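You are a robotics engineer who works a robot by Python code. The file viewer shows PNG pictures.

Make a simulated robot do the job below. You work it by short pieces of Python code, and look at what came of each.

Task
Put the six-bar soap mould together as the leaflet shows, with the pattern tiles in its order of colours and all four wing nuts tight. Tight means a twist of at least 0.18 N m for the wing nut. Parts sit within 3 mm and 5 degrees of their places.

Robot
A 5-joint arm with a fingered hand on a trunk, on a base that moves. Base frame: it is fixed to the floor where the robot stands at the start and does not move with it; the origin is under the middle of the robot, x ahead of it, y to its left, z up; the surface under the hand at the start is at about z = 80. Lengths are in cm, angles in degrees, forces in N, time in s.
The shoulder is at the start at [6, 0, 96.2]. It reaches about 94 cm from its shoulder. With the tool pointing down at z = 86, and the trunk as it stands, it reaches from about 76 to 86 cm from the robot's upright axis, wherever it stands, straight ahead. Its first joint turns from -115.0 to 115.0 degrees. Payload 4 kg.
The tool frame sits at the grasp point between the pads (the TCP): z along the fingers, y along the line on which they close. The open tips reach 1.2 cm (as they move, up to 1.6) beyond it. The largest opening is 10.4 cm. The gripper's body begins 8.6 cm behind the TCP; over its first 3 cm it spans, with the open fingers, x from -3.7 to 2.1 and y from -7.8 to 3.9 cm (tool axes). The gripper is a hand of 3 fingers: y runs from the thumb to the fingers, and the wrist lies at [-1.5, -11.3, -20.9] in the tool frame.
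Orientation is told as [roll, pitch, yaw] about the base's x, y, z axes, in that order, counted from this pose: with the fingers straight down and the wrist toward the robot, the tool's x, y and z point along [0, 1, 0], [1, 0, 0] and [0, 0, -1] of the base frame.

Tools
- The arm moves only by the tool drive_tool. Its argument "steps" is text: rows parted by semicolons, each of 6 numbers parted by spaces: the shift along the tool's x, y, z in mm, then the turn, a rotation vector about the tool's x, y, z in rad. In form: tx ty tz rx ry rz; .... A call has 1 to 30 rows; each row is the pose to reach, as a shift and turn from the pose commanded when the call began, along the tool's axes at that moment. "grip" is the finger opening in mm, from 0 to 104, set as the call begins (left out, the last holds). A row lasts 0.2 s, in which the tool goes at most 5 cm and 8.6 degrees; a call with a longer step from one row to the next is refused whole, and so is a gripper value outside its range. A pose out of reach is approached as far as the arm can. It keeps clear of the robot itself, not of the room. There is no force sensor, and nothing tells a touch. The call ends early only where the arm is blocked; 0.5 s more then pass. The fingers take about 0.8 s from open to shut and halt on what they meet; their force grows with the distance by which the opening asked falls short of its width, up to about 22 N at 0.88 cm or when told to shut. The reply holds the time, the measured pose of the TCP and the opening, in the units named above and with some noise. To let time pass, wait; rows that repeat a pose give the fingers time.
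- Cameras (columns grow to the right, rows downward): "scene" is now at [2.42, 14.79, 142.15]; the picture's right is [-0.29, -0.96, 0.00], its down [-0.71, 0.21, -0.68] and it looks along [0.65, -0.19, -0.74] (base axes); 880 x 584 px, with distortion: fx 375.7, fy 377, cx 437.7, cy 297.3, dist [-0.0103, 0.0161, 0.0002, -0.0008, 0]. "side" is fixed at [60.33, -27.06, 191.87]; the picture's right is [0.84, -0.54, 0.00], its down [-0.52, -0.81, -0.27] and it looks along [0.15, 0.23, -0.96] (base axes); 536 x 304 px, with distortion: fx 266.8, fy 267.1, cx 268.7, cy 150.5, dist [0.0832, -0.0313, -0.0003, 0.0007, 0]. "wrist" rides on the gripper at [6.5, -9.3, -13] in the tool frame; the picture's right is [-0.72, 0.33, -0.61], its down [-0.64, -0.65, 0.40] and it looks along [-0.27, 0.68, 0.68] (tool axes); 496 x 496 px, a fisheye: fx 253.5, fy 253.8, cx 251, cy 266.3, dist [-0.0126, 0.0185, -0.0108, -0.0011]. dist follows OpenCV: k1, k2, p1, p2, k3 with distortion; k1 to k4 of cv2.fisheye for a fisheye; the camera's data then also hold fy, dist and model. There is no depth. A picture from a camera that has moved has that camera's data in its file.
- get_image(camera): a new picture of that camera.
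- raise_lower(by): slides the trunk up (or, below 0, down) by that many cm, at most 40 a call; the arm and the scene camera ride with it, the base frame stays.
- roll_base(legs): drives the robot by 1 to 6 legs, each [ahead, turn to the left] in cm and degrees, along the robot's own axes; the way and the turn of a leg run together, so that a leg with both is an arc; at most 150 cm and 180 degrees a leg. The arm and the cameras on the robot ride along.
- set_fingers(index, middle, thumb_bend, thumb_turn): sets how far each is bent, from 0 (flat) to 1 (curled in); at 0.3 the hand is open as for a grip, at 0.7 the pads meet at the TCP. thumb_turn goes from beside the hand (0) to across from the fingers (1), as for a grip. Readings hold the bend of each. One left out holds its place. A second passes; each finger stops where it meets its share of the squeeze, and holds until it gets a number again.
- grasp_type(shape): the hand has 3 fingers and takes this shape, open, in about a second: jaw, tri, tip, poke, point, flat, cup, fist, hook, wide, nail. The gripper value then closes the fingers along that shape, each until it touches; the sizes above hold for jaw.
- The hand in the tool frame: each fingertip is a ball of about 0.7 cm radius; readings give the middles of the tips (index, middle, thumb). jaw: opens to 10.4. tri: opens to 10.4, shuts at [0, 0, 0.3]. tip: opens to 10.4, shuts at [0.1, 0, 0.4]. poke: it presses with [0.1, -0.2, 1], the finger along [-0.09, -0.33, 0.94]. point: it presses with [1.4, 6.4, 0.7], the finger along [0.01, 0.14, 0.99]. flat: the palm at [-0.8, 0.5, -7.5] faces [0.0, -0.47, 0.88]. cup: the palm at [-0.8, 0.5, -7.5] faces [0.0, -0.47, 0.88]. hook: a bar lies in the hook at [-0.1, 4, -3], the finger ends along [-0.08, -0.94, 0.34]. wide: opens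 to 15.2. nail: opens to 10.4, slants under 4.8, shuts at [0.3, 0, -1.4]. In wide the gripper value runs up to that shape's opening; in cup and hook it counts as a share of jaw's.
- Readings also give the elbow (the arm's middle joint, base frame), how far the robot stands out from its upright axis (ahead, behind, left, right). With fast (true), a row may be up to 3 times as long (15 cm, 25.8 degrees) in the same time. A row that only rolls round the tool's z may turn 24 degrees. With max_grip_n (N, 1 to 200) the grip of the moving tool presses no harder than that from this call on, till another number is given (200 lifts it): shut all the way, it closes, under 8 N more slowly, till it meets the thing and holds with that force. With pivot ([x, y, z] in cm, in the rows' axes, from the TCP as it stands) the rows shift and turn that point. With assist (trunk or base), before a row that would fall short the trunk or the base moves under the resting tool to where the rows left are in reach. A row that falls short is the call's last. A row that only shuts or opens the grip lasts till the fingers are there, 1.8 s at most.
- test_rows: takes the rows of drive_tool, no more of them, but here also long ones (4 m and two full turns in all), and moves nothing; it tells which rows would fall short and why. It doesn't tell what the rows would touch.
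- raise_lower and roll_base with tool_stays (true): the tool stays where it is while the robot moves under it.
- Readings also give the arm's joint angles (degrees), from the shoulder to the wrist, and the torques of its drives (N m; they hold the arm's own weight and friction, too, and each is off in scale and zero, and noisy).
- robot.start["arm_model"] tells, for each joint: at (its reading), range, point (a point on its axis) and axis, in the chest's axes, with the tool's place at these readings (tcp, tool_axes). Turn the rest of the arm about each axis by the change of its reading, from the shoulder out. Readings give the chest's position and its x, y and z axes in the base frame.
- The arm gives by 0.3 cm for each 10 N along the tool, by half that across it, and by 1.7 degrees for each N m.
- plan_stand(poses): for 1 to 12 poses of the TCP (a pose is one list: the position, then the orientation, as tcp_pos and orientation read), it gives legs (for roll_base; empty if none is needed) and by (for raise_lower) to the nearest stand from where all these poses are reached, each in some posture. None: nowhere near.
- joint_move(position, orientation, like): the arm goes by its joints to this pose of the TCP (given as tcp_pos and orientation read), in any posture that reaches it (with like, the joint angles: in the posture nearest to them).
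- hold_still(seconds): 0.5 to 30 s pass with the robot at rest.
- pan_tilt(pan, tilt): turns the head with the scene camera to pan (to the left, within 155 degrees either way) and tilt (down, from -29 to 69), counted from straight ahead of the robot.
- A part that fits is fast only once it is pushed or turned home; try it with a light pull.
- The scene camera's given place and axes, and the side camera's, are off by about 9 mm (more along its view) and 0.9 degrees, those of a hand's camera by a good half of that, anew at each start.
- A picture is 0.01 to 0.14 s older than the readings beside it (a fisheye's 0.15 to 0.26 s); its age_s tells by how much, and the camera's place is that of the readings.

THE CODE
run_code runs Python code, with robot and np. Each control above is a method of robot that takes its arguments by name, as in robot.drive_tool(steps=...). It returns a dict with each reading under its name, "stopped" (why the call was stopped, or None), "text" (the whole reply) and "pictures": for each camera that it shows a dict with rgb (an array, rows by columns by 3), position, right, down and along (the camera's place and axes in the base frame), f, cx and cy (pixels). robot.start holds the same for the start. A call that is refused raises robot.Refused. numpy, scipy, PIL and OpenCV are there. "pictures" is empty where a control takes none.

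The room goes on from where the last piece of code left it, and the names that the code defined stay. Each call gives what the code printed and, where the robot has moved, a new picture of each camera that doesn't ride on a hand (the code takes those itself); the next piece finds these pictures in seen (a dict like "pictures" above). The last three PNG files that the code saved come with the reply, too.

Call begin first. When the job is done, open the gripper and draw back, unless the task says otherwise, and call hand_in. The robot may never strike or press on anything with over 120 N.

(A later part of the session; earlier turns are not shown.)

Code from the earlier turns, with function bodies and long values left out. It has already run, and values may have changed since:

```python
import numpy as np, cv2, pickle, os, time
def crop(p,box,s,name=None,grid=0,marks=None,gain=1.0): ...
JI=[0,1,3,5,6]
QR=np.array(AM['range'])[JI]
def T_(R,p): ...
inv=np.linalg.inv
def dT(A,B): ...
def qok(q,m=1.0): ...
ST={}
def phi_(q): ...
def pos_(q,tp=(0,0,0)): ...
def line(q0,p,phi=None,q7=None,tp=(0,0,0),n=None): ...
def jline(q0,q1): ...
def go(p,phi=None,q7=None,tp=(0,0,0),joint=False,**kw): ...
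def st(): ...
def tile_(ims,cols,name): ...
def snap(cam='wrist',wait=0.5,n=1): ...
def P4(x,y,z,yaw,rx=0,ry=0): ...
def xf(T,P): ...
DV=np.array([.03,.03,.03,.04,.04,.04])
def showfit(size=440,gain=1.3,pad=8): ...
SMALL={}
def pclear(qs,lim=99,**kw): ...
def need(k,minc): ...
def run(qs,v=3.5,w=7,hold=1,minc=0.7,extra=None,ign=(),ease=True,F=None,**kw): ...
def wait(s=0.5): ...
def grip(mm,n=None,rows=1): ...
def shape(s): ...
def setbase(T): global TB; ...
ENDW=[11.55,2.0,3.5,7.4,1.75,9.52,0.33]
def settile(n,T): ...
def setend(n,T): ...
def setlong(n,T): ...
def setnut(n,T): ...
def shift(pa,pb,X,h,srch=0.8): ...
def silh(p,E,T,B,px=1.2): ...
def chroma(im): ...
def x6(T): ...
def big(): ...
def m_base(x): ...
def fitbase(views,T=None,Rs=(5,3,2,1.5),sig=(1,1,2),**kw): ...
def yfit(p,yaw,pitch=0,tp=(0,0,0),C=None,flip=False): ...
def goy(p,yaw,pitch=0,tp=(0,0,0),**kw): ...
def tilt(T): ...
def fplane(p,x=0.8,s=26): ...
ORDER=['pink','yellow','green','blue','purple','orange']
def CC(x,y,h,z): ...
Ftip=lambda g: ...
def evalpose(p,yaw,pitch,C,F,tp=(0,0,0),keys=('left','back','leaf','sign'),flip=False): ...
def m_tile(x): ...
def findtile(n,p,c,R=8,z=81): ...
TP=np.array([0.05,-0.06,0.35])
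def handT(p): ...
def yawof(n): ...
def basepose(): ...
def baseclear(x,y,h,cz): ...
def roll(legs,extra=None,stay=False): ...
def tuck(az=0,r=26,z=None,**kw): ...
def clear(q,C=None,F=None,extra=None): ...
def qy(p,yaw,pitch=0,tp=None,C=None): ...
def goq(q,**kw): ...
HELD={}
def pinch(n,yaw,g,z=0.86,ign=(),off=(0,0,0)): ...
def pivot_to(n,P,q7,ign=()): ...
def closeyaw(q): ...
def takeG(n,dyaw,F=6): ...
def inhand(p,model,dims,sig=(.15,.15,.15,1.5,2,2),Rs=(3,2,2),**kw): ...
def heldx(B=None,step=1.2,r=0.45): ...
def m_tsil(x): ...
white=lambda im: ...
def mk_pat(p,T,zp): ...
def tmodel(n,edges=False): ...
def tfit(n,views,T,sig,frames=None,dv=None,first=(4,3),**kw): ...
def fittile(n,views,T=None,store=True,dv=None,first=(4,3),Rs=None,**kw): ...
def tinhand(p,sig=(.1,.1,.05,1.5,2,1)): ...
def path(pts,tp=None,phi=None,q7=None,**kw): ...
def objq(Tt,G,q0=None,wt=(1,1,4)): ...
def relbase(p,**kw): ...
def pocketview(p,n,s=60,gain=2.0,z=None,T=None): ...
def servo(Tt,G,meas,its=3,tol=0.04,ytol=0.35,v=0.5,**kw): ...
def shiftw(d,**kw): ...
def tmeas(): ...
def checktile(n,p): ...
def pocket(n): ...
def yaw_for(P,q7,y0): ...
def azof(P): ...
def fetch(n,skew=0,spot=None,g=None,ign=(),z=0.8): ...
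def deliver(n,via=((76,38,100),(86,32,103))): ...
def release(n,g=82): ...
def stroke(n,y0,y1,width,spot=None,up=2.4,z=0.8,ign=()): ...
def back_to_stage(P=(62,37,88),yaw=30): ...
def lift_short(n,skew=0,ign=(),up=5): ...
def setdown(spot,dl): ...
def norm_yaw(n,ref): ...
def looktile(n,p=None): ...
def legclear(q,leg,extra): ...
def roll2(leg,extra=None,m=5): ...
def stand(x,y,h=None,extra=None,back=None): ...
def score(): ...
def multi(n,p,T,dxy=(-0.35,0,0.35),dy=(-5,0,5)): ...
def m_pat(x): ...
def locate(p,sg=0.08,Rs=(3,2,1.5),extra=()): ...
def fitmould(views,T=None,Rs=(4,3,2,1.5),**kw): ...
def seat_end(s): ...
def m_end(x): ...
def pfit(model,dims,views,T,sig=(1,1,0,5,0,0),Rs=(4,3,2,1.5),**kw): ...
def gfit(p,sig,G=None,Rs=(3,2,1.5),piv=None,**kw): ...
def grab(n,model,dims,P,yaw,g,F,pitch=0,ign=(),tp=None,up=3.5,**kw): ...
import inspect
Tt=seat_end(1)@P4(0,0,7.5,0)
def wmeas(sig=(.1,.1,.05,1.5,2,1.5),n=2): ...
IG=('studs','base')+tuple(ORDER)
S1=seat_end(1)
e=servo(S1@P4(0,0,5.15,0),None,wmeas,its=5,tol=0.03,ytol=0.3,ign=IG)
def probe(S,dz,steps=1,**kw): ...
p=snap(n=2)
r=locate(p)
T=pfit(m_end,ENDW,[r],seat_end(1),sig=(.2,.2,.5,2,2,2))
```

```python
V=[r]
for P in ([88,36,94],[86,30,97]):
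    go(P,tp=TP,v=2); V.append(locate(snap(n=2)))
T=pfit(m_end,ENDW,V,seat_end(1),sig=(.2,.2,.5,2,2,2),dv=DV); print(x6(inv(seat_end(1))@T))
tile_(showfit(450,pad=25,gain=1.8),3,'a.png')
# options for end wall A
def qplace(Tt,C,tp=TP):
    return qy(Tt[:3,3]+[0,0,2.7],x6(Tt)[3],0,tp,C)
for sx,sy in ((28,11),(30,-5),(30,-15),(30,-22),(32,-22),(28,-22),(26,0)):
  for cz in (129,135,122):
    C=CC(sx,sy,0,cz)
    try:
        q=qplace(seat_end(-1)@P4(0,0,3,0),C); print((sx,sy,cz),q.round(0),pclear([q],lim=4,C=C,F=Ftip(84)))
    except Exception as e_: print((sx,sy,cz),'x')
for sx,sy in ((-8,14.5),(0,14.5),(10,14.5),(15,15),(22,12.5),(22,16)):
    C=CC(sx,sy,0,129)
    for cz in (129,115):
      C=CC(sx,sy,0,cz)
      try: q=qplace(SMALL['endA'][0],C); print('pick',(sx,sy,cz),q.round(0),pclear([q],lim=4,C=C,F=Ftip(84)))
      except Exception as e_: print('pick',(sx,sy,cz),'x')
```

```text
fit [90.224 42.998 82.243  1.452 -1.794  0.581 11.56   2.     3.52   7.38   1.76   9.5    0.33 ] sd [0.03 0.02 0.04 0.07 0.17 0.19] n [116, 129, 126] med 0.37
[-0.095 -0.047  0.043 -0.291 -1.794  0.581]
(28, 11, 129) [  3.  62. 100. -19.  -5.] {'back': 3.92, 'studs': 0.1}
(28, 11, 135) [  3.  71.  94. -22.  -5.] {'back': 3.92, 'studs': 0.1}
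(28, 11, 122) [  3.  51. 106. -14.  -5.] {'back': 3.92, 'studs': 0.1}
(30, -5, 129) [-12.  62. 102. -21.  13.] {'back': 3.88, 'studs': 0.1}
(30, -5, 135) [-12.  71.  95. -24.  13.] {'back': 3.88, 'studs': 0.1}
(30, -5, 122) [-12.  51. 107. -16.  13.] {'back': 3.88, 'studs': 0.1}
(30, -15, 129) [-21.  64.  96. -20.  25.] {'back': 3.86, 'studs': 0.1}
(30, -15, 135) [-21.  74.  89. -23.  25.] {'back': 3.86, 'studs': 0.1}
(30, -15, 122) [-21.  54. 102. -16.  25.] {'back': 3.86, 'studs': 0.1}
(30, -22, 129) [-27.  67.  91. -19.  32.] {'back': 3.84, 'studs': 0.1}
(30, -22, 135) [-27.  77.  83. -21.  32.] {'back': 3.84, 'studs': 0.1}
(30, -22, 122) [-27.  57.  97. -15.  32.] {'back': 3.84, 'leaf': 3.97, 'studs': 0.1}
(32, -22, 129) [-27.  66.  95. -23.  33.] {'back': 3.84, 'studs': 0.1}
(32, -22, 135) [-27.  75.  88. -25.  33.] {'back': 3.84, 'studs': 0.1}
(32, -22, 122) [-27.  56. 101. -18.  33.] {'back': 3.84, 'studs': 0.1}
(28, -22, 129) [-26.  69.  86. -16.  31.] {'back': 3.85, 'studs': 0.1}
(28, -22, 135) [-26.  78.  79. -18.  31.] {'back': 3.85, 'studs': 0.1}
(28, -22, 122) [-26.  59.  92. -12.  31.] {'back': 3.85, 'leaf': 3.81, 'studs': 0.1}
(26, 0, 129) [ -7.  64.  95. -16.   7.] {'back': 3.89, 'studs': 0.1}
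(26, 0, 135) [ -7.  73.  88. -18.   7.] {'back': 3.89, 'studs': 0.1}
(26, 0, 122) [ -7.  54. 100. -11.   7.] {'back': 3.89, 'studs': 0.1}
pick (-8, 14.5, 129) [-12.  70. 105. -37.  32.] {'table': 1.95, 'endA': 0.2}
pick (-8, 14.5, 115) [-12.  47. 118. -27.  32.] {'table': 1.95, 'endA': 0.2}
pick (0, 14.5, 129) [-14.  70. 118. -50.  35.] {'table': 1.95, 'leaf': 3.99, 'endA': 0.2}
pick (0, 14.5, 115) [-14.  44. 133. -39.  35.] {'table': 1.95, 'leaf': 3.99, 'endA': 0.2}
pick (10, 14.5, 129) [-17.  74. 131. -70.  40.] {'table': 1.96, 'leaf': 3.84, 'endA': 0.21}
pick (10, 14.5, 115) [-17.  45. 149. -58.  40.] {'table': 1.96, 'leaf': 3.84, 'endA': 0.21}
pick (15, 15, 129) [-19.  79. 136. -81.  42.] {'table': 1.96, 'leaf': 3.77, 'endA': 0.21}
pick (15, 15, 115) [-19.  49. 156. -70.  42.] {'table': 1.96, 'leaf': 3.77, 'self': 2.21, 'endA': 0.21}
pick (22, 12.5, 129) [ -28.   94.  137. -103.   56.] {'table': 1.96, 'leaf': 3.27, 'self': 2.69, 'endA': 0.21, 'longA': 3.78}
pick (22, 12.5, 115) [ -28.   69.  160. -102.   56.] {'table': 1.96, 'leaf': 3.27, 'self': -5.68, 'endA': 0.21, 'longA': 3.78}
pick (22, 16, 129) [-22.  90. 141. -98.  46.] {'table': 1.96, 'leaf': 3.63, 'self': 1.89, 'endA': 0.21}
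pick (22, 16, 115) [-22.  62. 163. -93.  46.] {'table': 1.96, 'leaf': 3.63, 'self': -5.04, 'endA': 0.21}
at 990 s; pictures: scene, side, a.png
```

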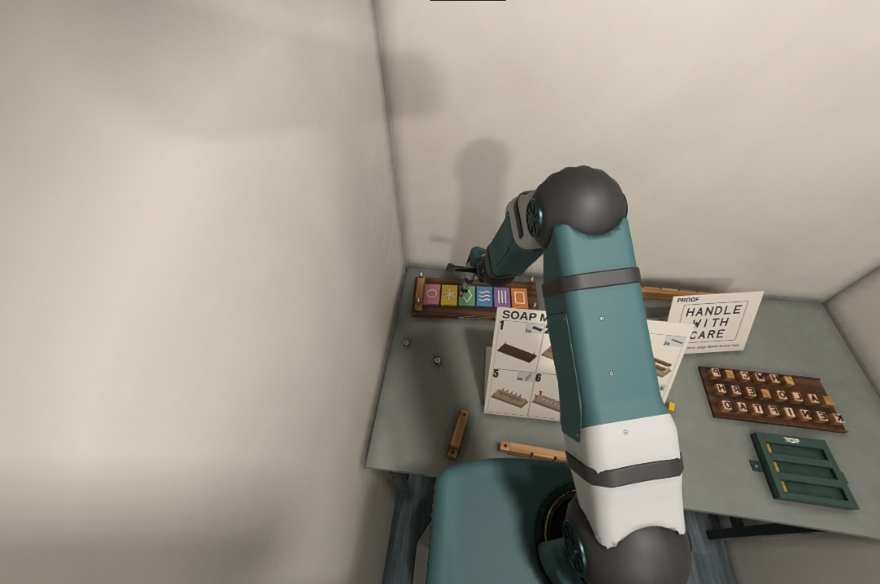

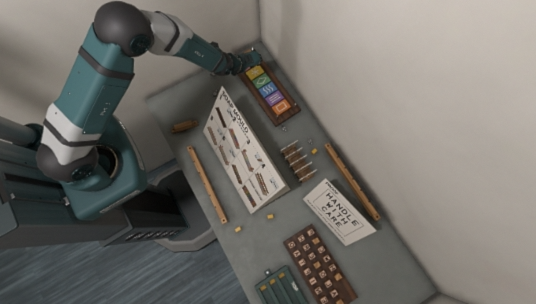

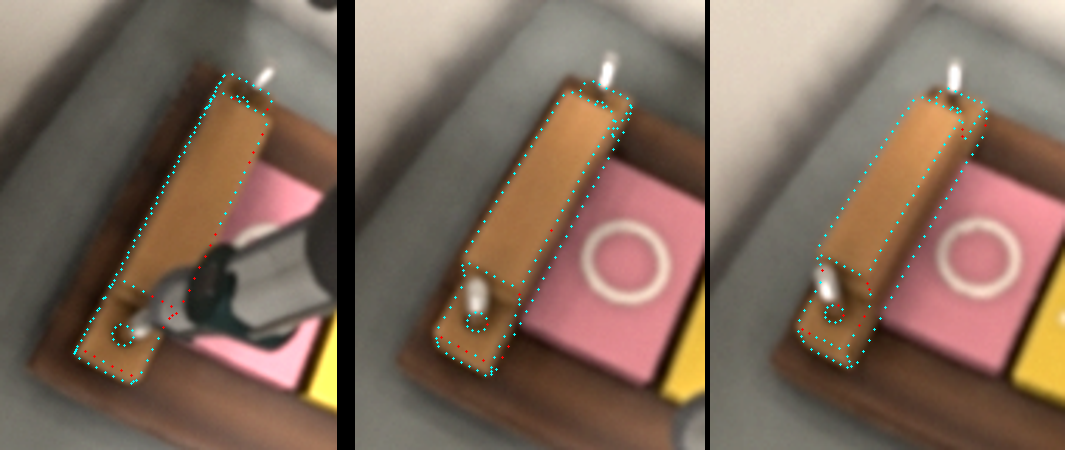

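```python
setend('endB',seat_end(1))
P=pos_(ST['qc'],TP); path([[P[0]-2,P[1]+3,106],[78,33,116]]); tuck(az=0,r=40,z=122)
stand(-6,14.3,0,back=True)
c=SMALL['endA'][0][:3,3]; a=yawof('endA')
q=qy(c+[0,0,12],a); print(q,pclear(jline(ST['qc'],q),lim=8)); goq(q)
p=snap(n=2); T=pfit(m_end,ENDW,[p],SMALL['endA'][0]); setend('endA',T)
tile_(showfit(600,pad=25,gain=1.8)+[crop(p,(0,0,496,496),1.4,gain=1.5)],2,'a.png'); st()
```

```text
base [-6.  14.4  0.1]
[-12.306  54.387 118.056 -34.402  33.034] {'leaf': 7.49, 'self': 2.72}
fit [ 50.309  29.059  80.    -13.448   0.      0.     11.56    2.      3.52    7.38    1.76    9.5     0.33 ] sd [0.01 0.01 0.09] n [129] med 0.17
t 1004.1 tcp [50.39, 28.87, 92.26] [21.3, -0.1, -13.5] gap 8.47 q [-12.2  54.4 118.1 -34.5  32.9] phi 138.0 err [ 0.09 -0.01  0.09 -0.13 -0.08  0.06] base [-6.32, 14.41, 0.4] cz 129.18
at 1004 s; pictures: scene, side, a.png
```

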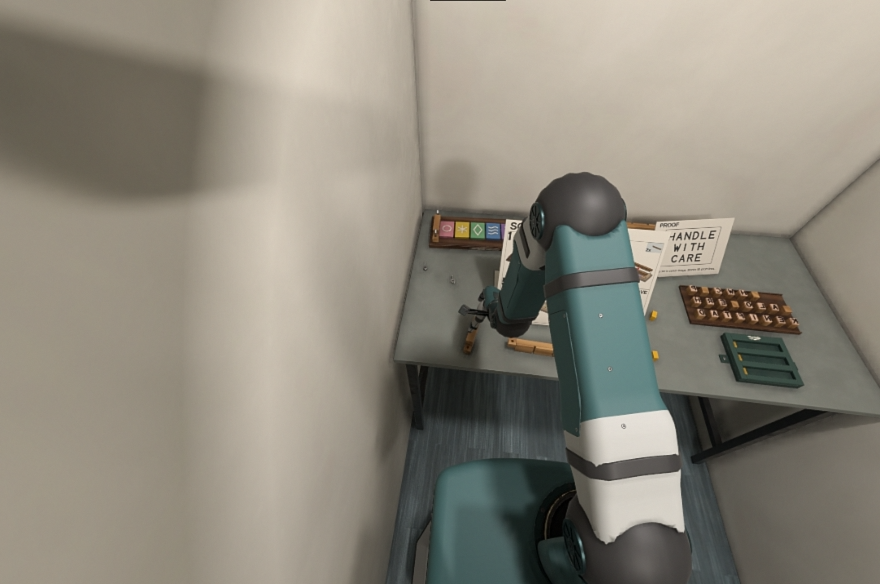

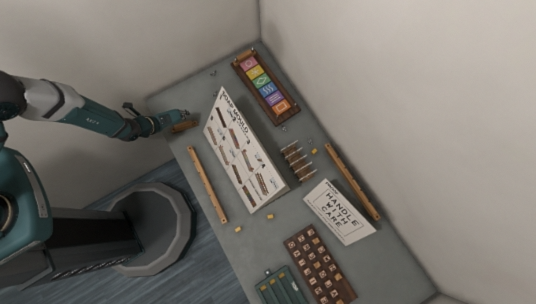

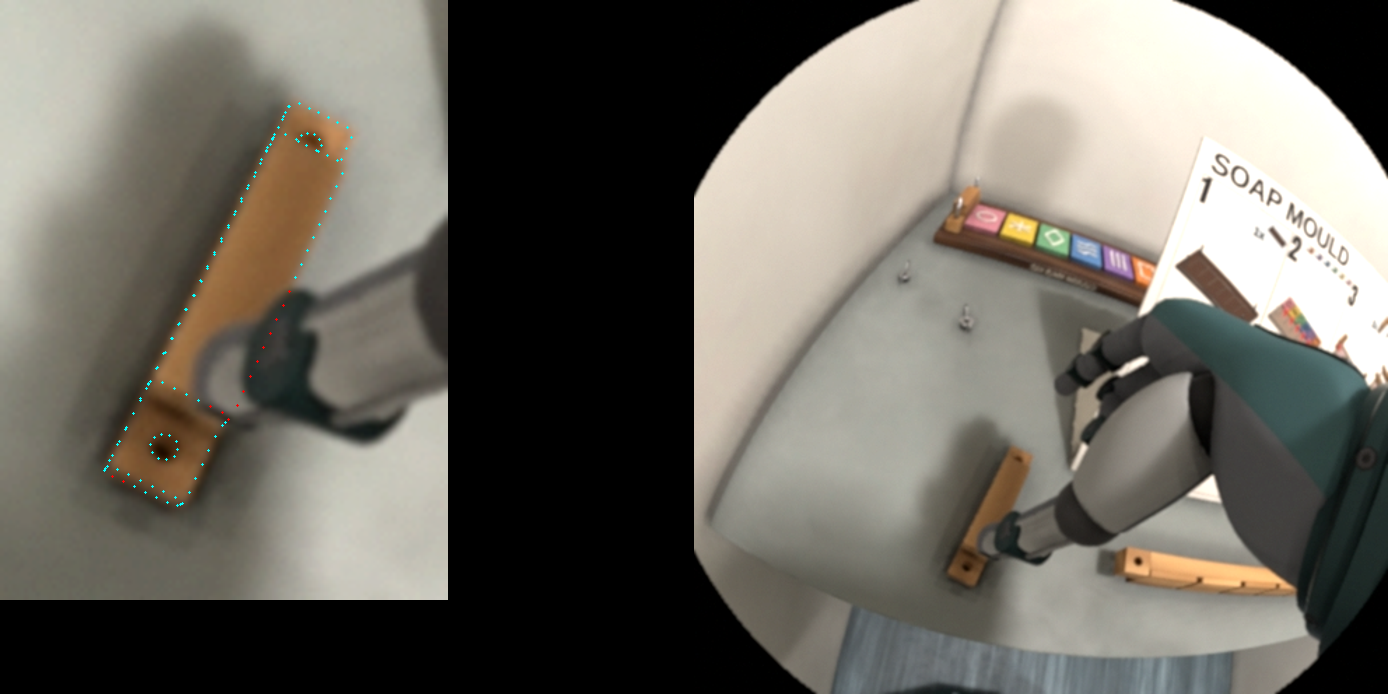

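```python
c=SMALL['endA'][0][:3,3].copy(); a=yawof('endA')
grab('endA',m_end,ENDW,c+[0,0,2.72],a,86,9); ims=showfit(500,pad=25,gain=1.8)
shiftw([0,0,4],v=0.6); p=snap(n=2); HELD['G']=gfit(p,np.array([.1,.1,.05,1.5,2,1.5]))
tile_(ims+showfit(500,pad=25,gain=1.8),2,'a.png'); st()
for sx,sy in ((30,-20),(30,-22),(30,-24),(30,-26)):
    C=CC(sx,sy,0,129.2); print(sx,sy,qplace(seat_end(-1),C).round(1),baseclear(sx,sy,0,129.2))
```

```text
approach err [-0.08 -0.02  0.12]
tips [ 0.01  4.06  0.4  -0.82 -0.29 -5.78 -0.01 -4.32  0.31] 6.9
fit [ 50.227  28.946  80.    -13.85    0.      0.     11.56    2.      3.52    7.38    1.76    9.5     0.33 ] sd [0.02 0.01 0.08] n [95] med 0.37
pivot in part [0.033 0.076 2.712]
fit [-0.106  0.057 -0.005 -0.095 -0.649  1.344] sd [0.02 0.01 0.04 0.08 0.17 0.78] n [96] med 0.23
t 1014.0 tcp [50.3, 28.84, 87.03] [21.4, 0.0, -13.4] gap 6.9 q [-12.4  63.4 112.9 -38.2  33. ] phi 138.1 err [-0.04  0.05  0.1   0.02 -0.16 -0.05] base [-6.32, 14.41, 0.4] cz 129.18
30 -20 [-25.2  71.3  88.8 -21.   29.8] 13.299999999999997
30 -22 [-26.7  72.1  86.9 -20.7  31.9] 13.299999999999997
30 -24 [-28.2  73.1  84.9 -20.2  33.9] 13.299999999999997
30 -26 [-29.7  74.1  82.7 -19.8  35.9] 13.299999999999997
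at 1014 s; pictures: scene, side, a.png
```

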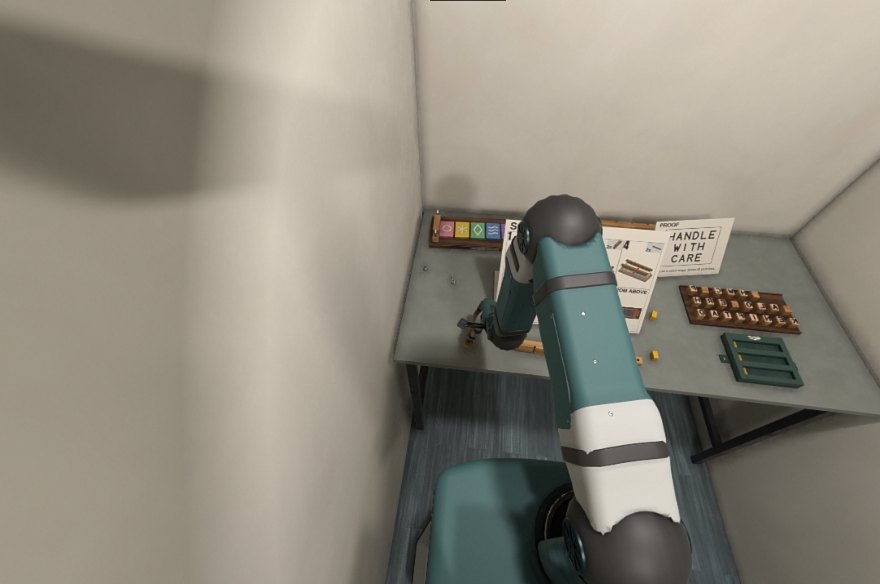

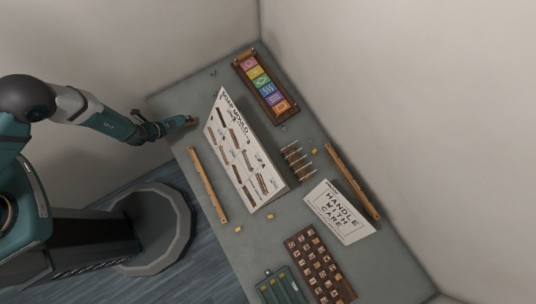

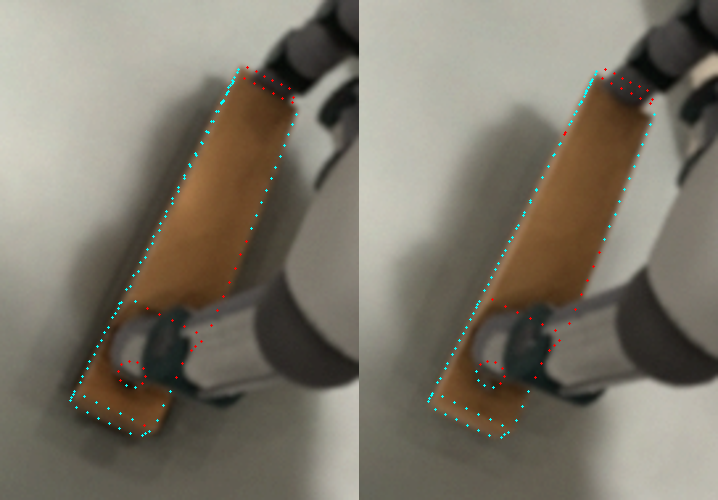

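```python
p=snap(n=4); ims=[crop(HELD['p'],(170,255,290,420),5,gain=2.0),crop(p,(170,255,290,420),5,gain=2.0)]
tile_(ims,2,'a.png')
Pv=T_(np.eye(3),HELD['piv'])
for rx in (-6,-4,-2,0,2,4,6):
    G=gfit(p,np.array([.1,.1,.05,1.5,2,1.5]),G=HELD['G0']@Pv@P4(0,0,0,0,rx,0)@inv(Pv),Rs=(2,1.5,1.5),verbose=False); print(rx,x6(inv(Pv)@inv(HELD['G0'])@G@Pv).round(2),round(score(),1))
```

```text
-6 [-0.11 -0.    0.    0.08 -5.9   0.89] 35.5
-4 [-0.12 -0.    0.01  0.12 -5.67  0.87] 35.5
-2 [-0.1   0.05 -0.01 -0.14 -1.05  1.38] 52.1
0 [-0.1   0.06 -0.   -0.07 -0.66  1.45] 67.1
2 [-0.1   0.06 -0.   -0.07 -0.64  1.43] 67.2
4 [-0.1   0.06 -0.   -0.07 -0.61  1.46] 67.2
6 [-0.1   0.07 -0.03  1.54  7.06  1.32] 27.1
at 1015 s; pictures: scene, side, a.png
```

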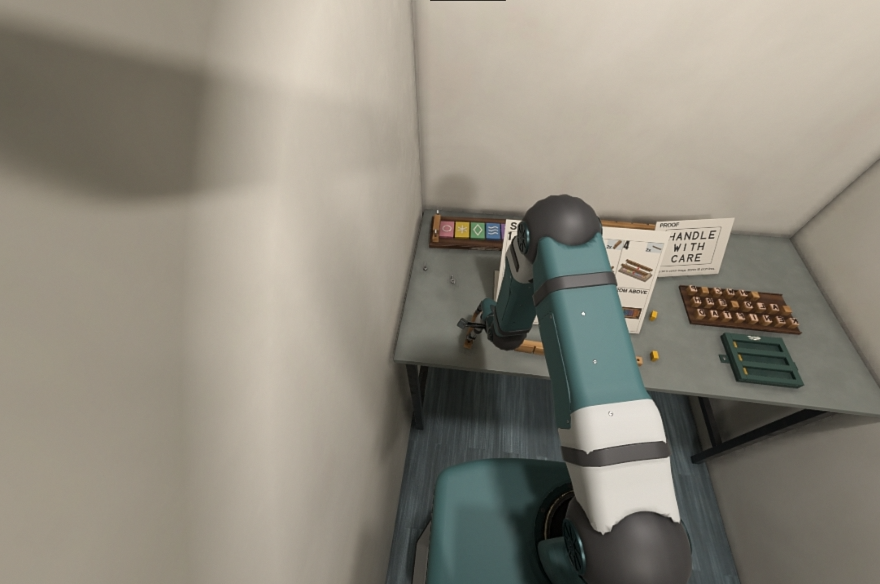

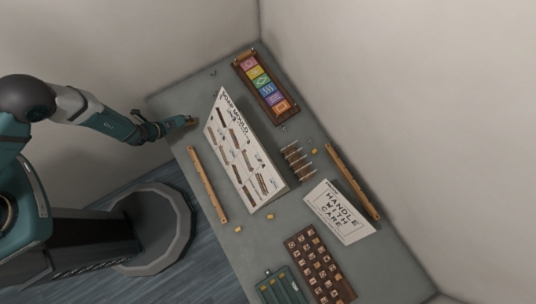

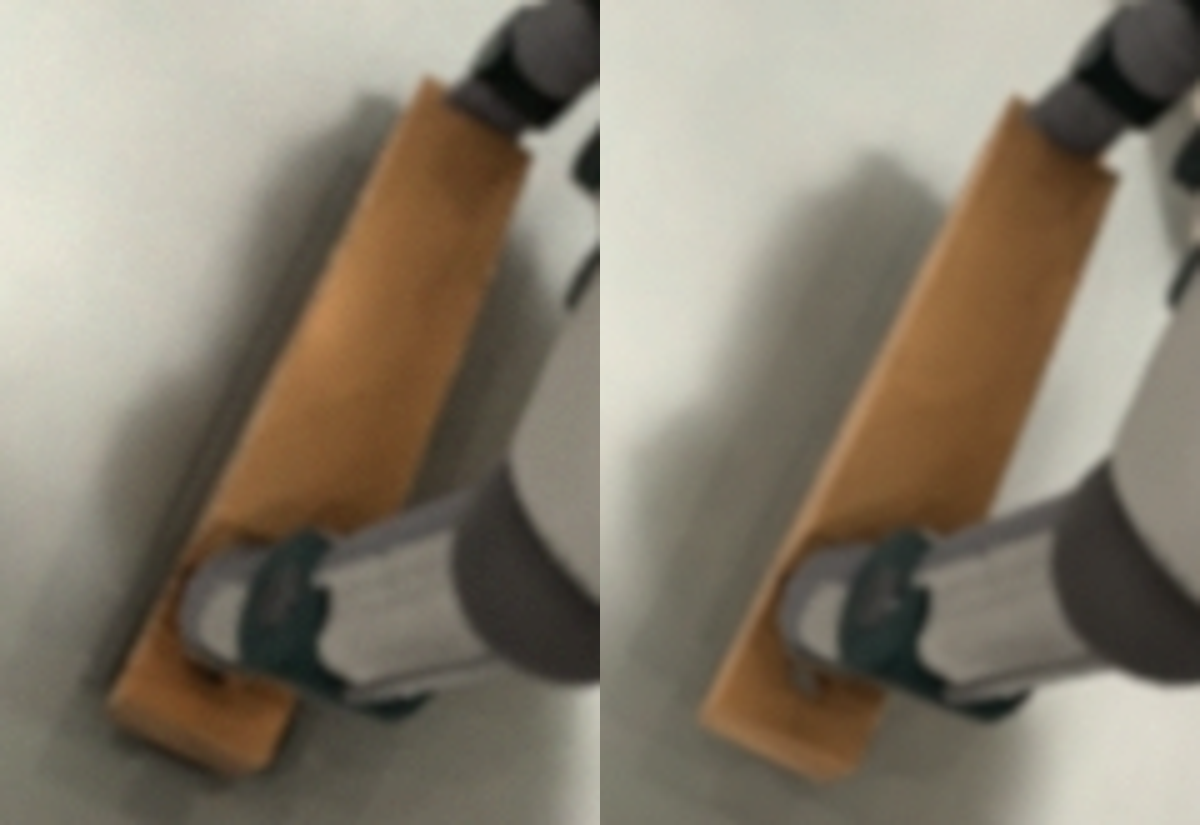

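```python
print(ST['F'].ravel(),ST['r']['bend']); wait(3); p2=snap(n=4); print(ST['F'].ravel(),ST['r']['bend'],ST['r']['finger_gap'])
G=gfit(p2,np.array([.3,.2,.3,2,3,5])); print(xf(inv(G),ST['F']))
tile_([crop(p,(170,255,290,420),5,gain=2.0),crop(p2,(170,255,290,420),5,gain=2.0)]+showfit(800,pad=10,gain=2.),3,'a.png')
```

```text
[ 0.01  4.06  0.4  -0.82 -0.29 -5.78 -0.01 -4.32  0.31] [0.43, 1.0, 0.43, 1.0]
[ 0.01  4.06  0.4  -0.82 -0.29 -5.78 -0.01 -4.32  0.31] [0.43, 1.0, 0.43, 1.0] 6.9
fit [-0.104  0.057 -0.    -0.105 -0.654  1.542] sd [0.03 0.01 0.08 0.08 0.18 0.92] n [94] med 0.21
[[ 4.258  0.044  2.763]
 [-0.204 -3.09   8.061]
 [-4.12  -0.094  2.615]]
at 1018 s; pictures: scene, side, a.png
```

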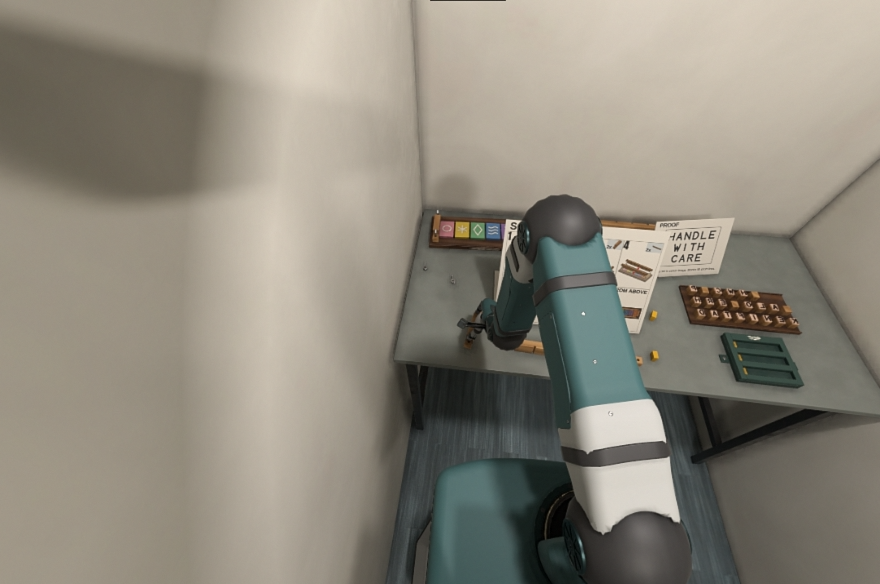

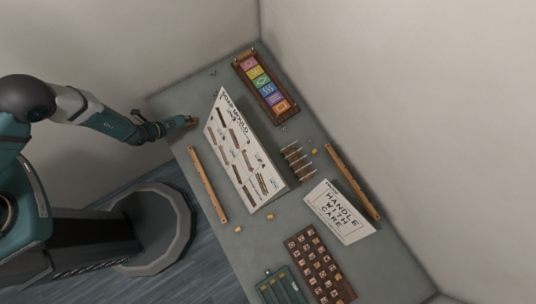

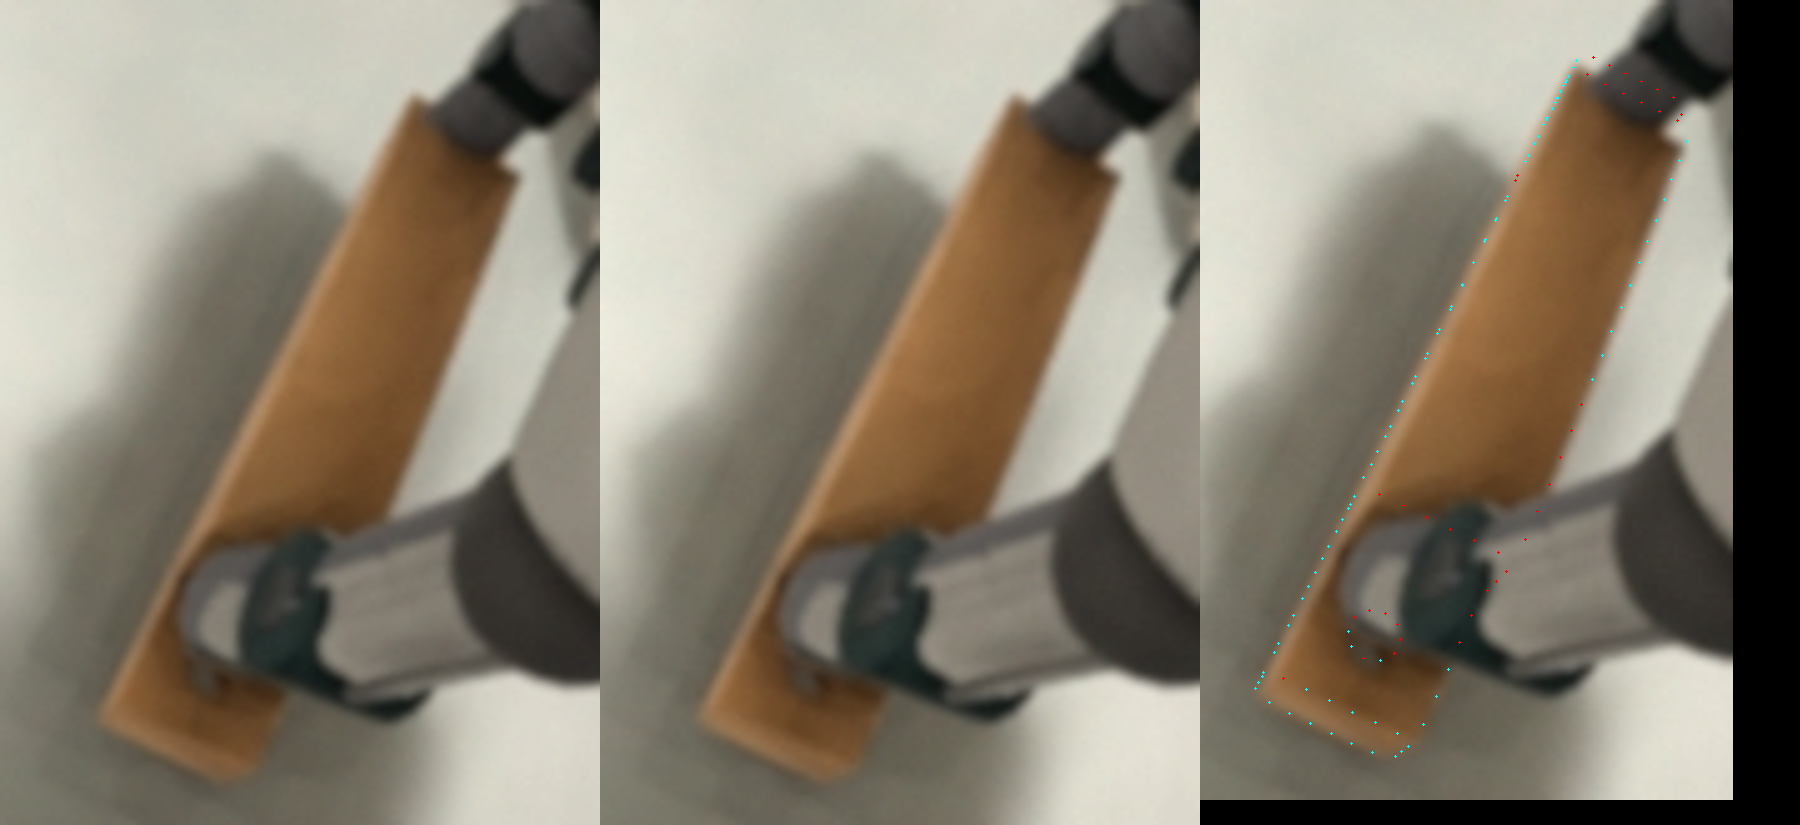

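```python
T0=handT(HELD['p'])@HELD['G0']
shiftw([0,0,-3.2],v=0.6); shiftw([0,0,-0.75],v=0.2); grip(86,rows=4); HELD.clear(); setend('endA',T0)
shiftw([0,0,3],v=0.8,ign=('endA',)); p=snap(n=2); T=pfit(m_end,ENDW,[p],T0); setend('endA',T); ims=showfit(500,pad=25,gain=1.8)
c=T[:3,3].copy(); a=yawof('endA')
grab('endA',m_end,ENDW,c+[0,0,2.58],a,84,10,up=2); ims+=showfit(500,pad=25,gain=1.8)
shiftw([0,0,3],v=0.4); p=snap(n=2); HELD['G']=gfit(p,np.array([.1,.1,.05,1.5,2,1.5]))
tile_(ims+showfit(500,pad=25,gain=1.8),3,'a.png'); st()
tile_([crop(HELD['p'],(170,255,290,420),5,gain=2.0),crop(p,(170,255,290,420),5,gain=2.0)],2,'b.png')
```

```text
fit [ 50.235  29.092  80.    -13.382  -0.      0.     11.56    2.      3.52    7.38    1.76    9.5     0.33 ] sd [0.01 0.01 0.09] n [108] med 0.29
approach err [-0.18  0.02  0.28]
tips [ 0.05  4.12  0.36 -0.79 -0.27 -5.76  0.08 -4.25  0.18] 7.0
fit [ 50.095  29.012  80.    -13.646  -0.      0.     11.56    2.      3.52    7.38    1.76    9.5     0.33 ] sd [0.02 0.01 0.09] n [97] med 0.40
pivot in part [0.028 0.066 2.663]
fit [-0.016  0.018  0.022 -0.502 -0.508  0.333] sd [0.02 0.01 0.04 0.09 0.19 0.61] n [96] med 0.30
t 1034.0 tcp [50.09, 28.88, 86.06] [21.4, 0.0, -13.4] gap 7.0 q [-12.5  64.9 112.1 -39.   33.1] phi 138.0 err [-0.08  0.02  0.08 -0.03 -0.14  0.08] base [-6.32, 14.41, 0.4] cz 129.19
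at 1034 s; pictures: scene, side, a.png, b.png
```

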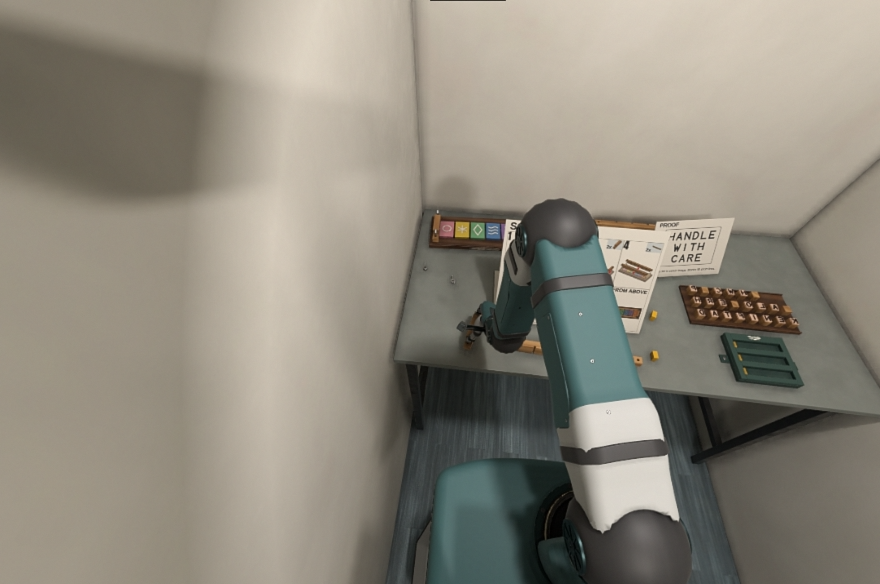

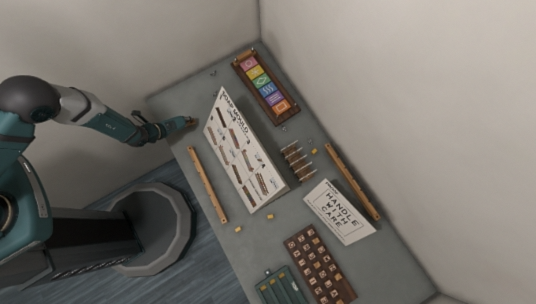

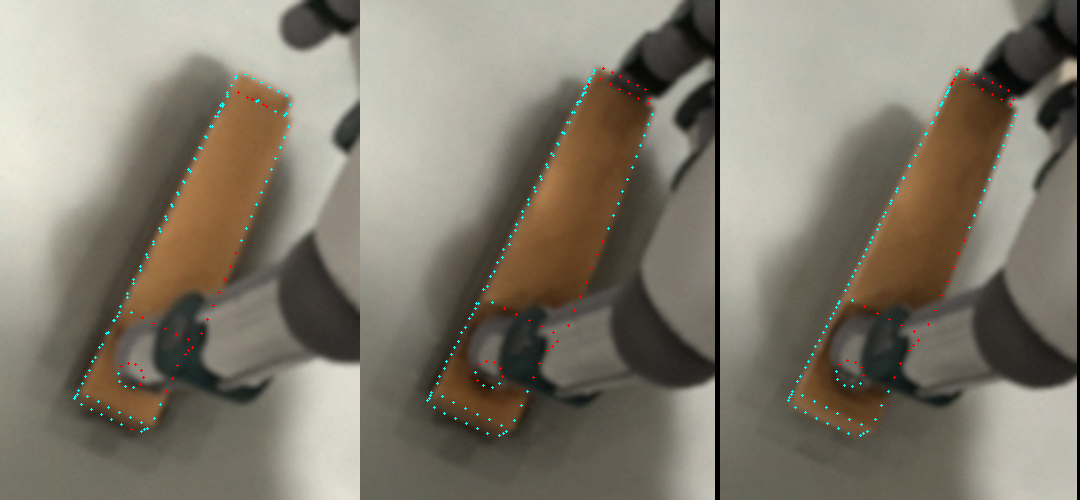

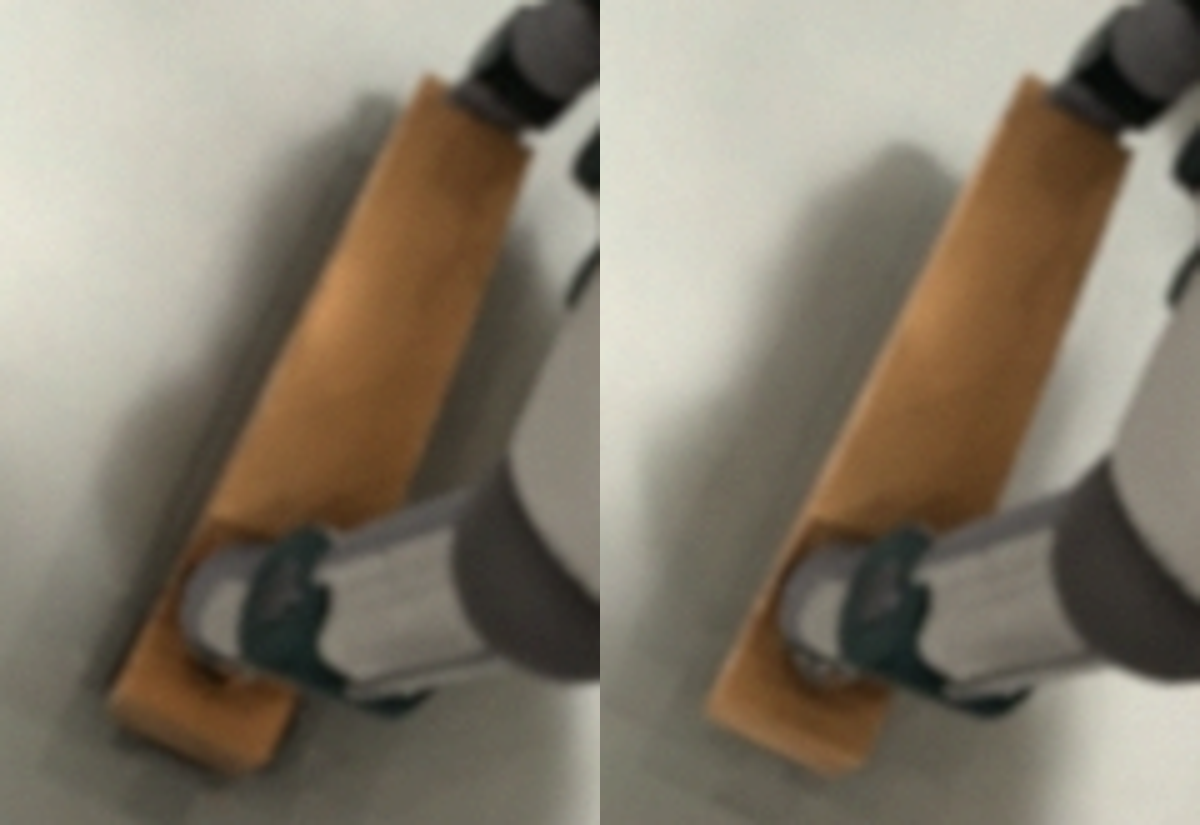

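```python
ex=heldx(HELD['B']); P=pos_(ST['qc'],TP)
go([P[0]-6,P[1]-3,116],tp=TP,extra=ex,v=2); tuck(az=0,r=40,z=122,extra=ex,v=2.5,w=5)
stand(10,-23.2,0,extra=ex); stand(30,-23.2,0,extra=ex)
p=snap(n=2); HELD['G']=gfit(p,np.array([.1,.1,.05,1.5,2,1.5])); tile_(showfit(500,pad=25,gain=1.8),1,'a.png')
S2=seat_end(-1); Tt=S2@P4(0,0,7.5,0); q,e=objq(Tt,HELD['G']); print(q,e,pclear([q],lim=6,extra=ex)); st()
```

```text
Traceback (most recent call last):
  File "code105", line 4, in <module>
    stand(10,-23.2,0,extra=ex); stand(30,-23.2,0,extra=ex)
    ~~~~~^^^^^^^^^^^^^^^^^^^^^
RuntimeError: no arm posture for leg
at 1040 s; pictures: scene, side
```

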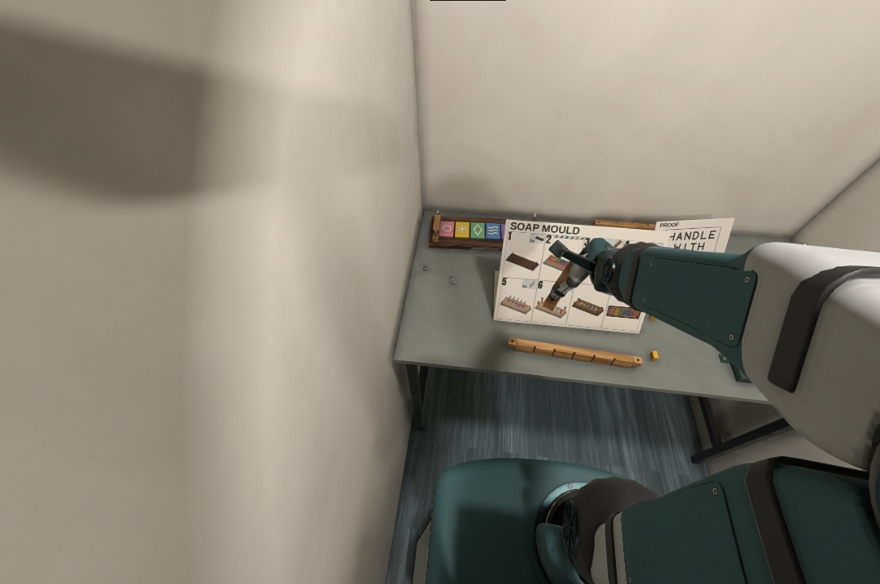

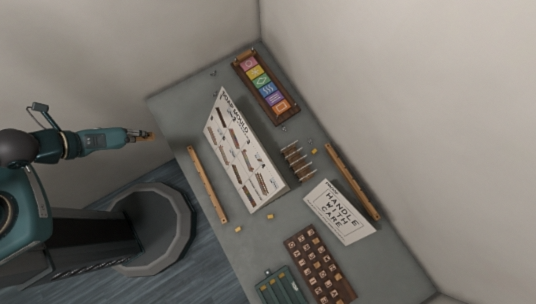

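```python
st(); print(ST['qc'],pclear([ST['qc']],lim=15,extra=ex)); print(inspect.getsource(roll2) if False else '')
print(legclear(ST['qc'],[0,-20],ex), qok(ST['qc'],3), QR, min(pclear(jline(ST['qc'],ST['qc'])[::3],extra=ex).values()))
```

```text
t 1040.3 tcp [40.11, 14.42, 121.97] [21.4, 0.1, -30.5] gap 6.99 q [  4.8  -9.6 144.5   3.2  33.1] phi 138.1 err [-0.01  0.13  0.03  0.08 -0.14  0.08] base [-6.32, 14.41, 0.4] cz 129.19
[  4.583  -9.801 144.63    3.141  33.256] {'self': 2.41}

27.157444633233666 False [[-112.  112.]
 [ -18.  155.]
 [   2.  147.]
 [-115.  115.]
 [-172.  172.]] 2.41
at 1040 s; pictures: none, as the robot has not moved
```

```python
tuck(az=0,r=43,z=120,extra=ex,v=2.5,w=5); print(ST['qc'])
stand(10,-23.2,0,extra=ex); stand(30,-23.2,0,extra=ex)
p=snap(n=2); HELD['G']=gfit(p,np.array([.1,.1,.05,1.5,2,1.5])); tile_(showfit(500,pad=25,gain=1.8),1,'a.png')
S2=seat_end(-1); Tt=S2@P4(0,0,7.5,0); q,e=objq(Tt,HELD['G']); print(q,e,pclear([q],lim=6,extra=ex)); st()
```

```text
[  4.263  -1.89  140.895  -1.036  33.256]
base [  8.9 -23.4  -0.3]
base [ 29.8 -23.3   0.1]
fit [-0.033  0.034  0.062  0.282 -0.471  0.053] sd [0.01 0.01 0.04 0.07 0.19 0.34] n [99] med 0.32
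[-27.557  61.928  92.659 -16.778  33.087] [-0.374 -0.18  -0.022] {'back': 3.96, 'studs': 2.61}
t 1058.4 tcp [76.37, -8.5, 119.87] [21.5, 0.2, -10.2] gap 6.79 q [-15.6  -1.3 140.6  -1.1  33.3] phi 138.2 err [ 0.06 -0.08 -0.07  0.02  0.02 -0.13] base [30.14, -23.18, -0.1] cz 129.24
at 1058 s; pictures: scene, side, a.png
```

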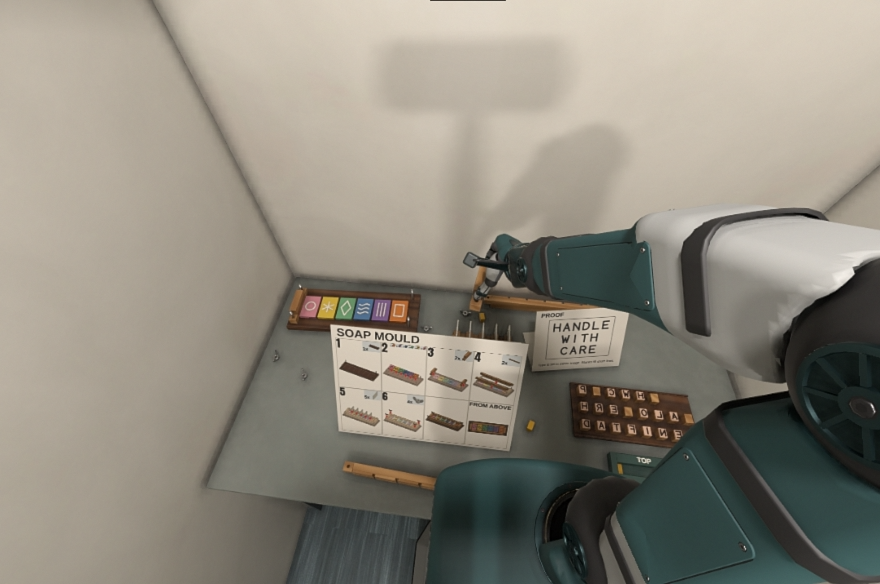

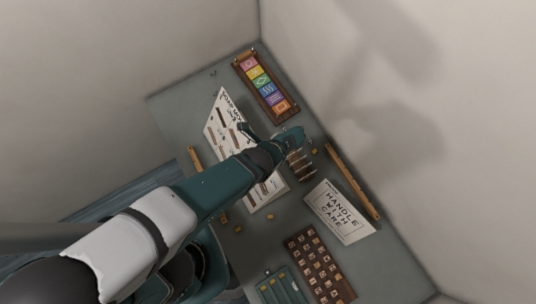

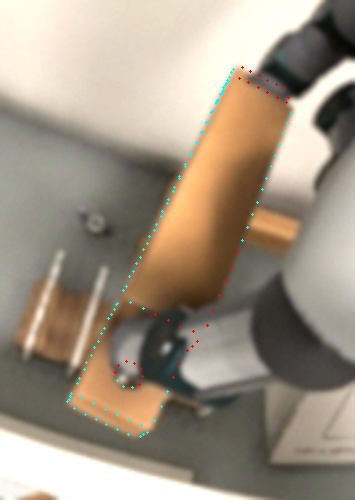

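```python
qs=line(ST['qc'],Tt[:3,3]+[0,0,14],phi_(q),q[4],HELD['G'][:3,3]); qs+=line(qs[-1],Tt[:3,3],phi_(q),q[4],HELD['G'][:3,3])[1:]
print(pclear(qs,lim=8,extra=ex)); run(qs,v=2,extra=ex)
IG=('studs','base')+tuple(ORDER)
Th,G=wmeas(); print(x6(inv(S2)@Th@G),dT(handT(HELD['raw']),Th)); ims=showfit(600,gain=1.6)
tile_(HELD['ims']+ims+[crop(HELD['last'],(0,0,496,496),1.2,gain=1.5)],3,'a.png'); st()
```

```text
{'back': 3.96, 'leaf': 6.05, 'self': 6.68, 'base': 7.44, 'studs': 2.61, 'orange': 6.89}
[-0.091 -0.033  7.405 -0.355 -0.806 -0.344] [-0.041 -0.044  0.003 -0.006 -0.056  0.008]
t 1064.2 tcp [91.37, 9.49, 92.55] [21.6, -0.2, 1.8] gap 6.83 q [-27.6  61.7  93.1 -17.   33.2] phi 137.8 err [ 0.03 -0.08  0.07 -0.01  0.09  0.  ] base [30.14, -23.18, -0.1] cz 129.24
at 1064 s; pictures: scene, side, a.png
```

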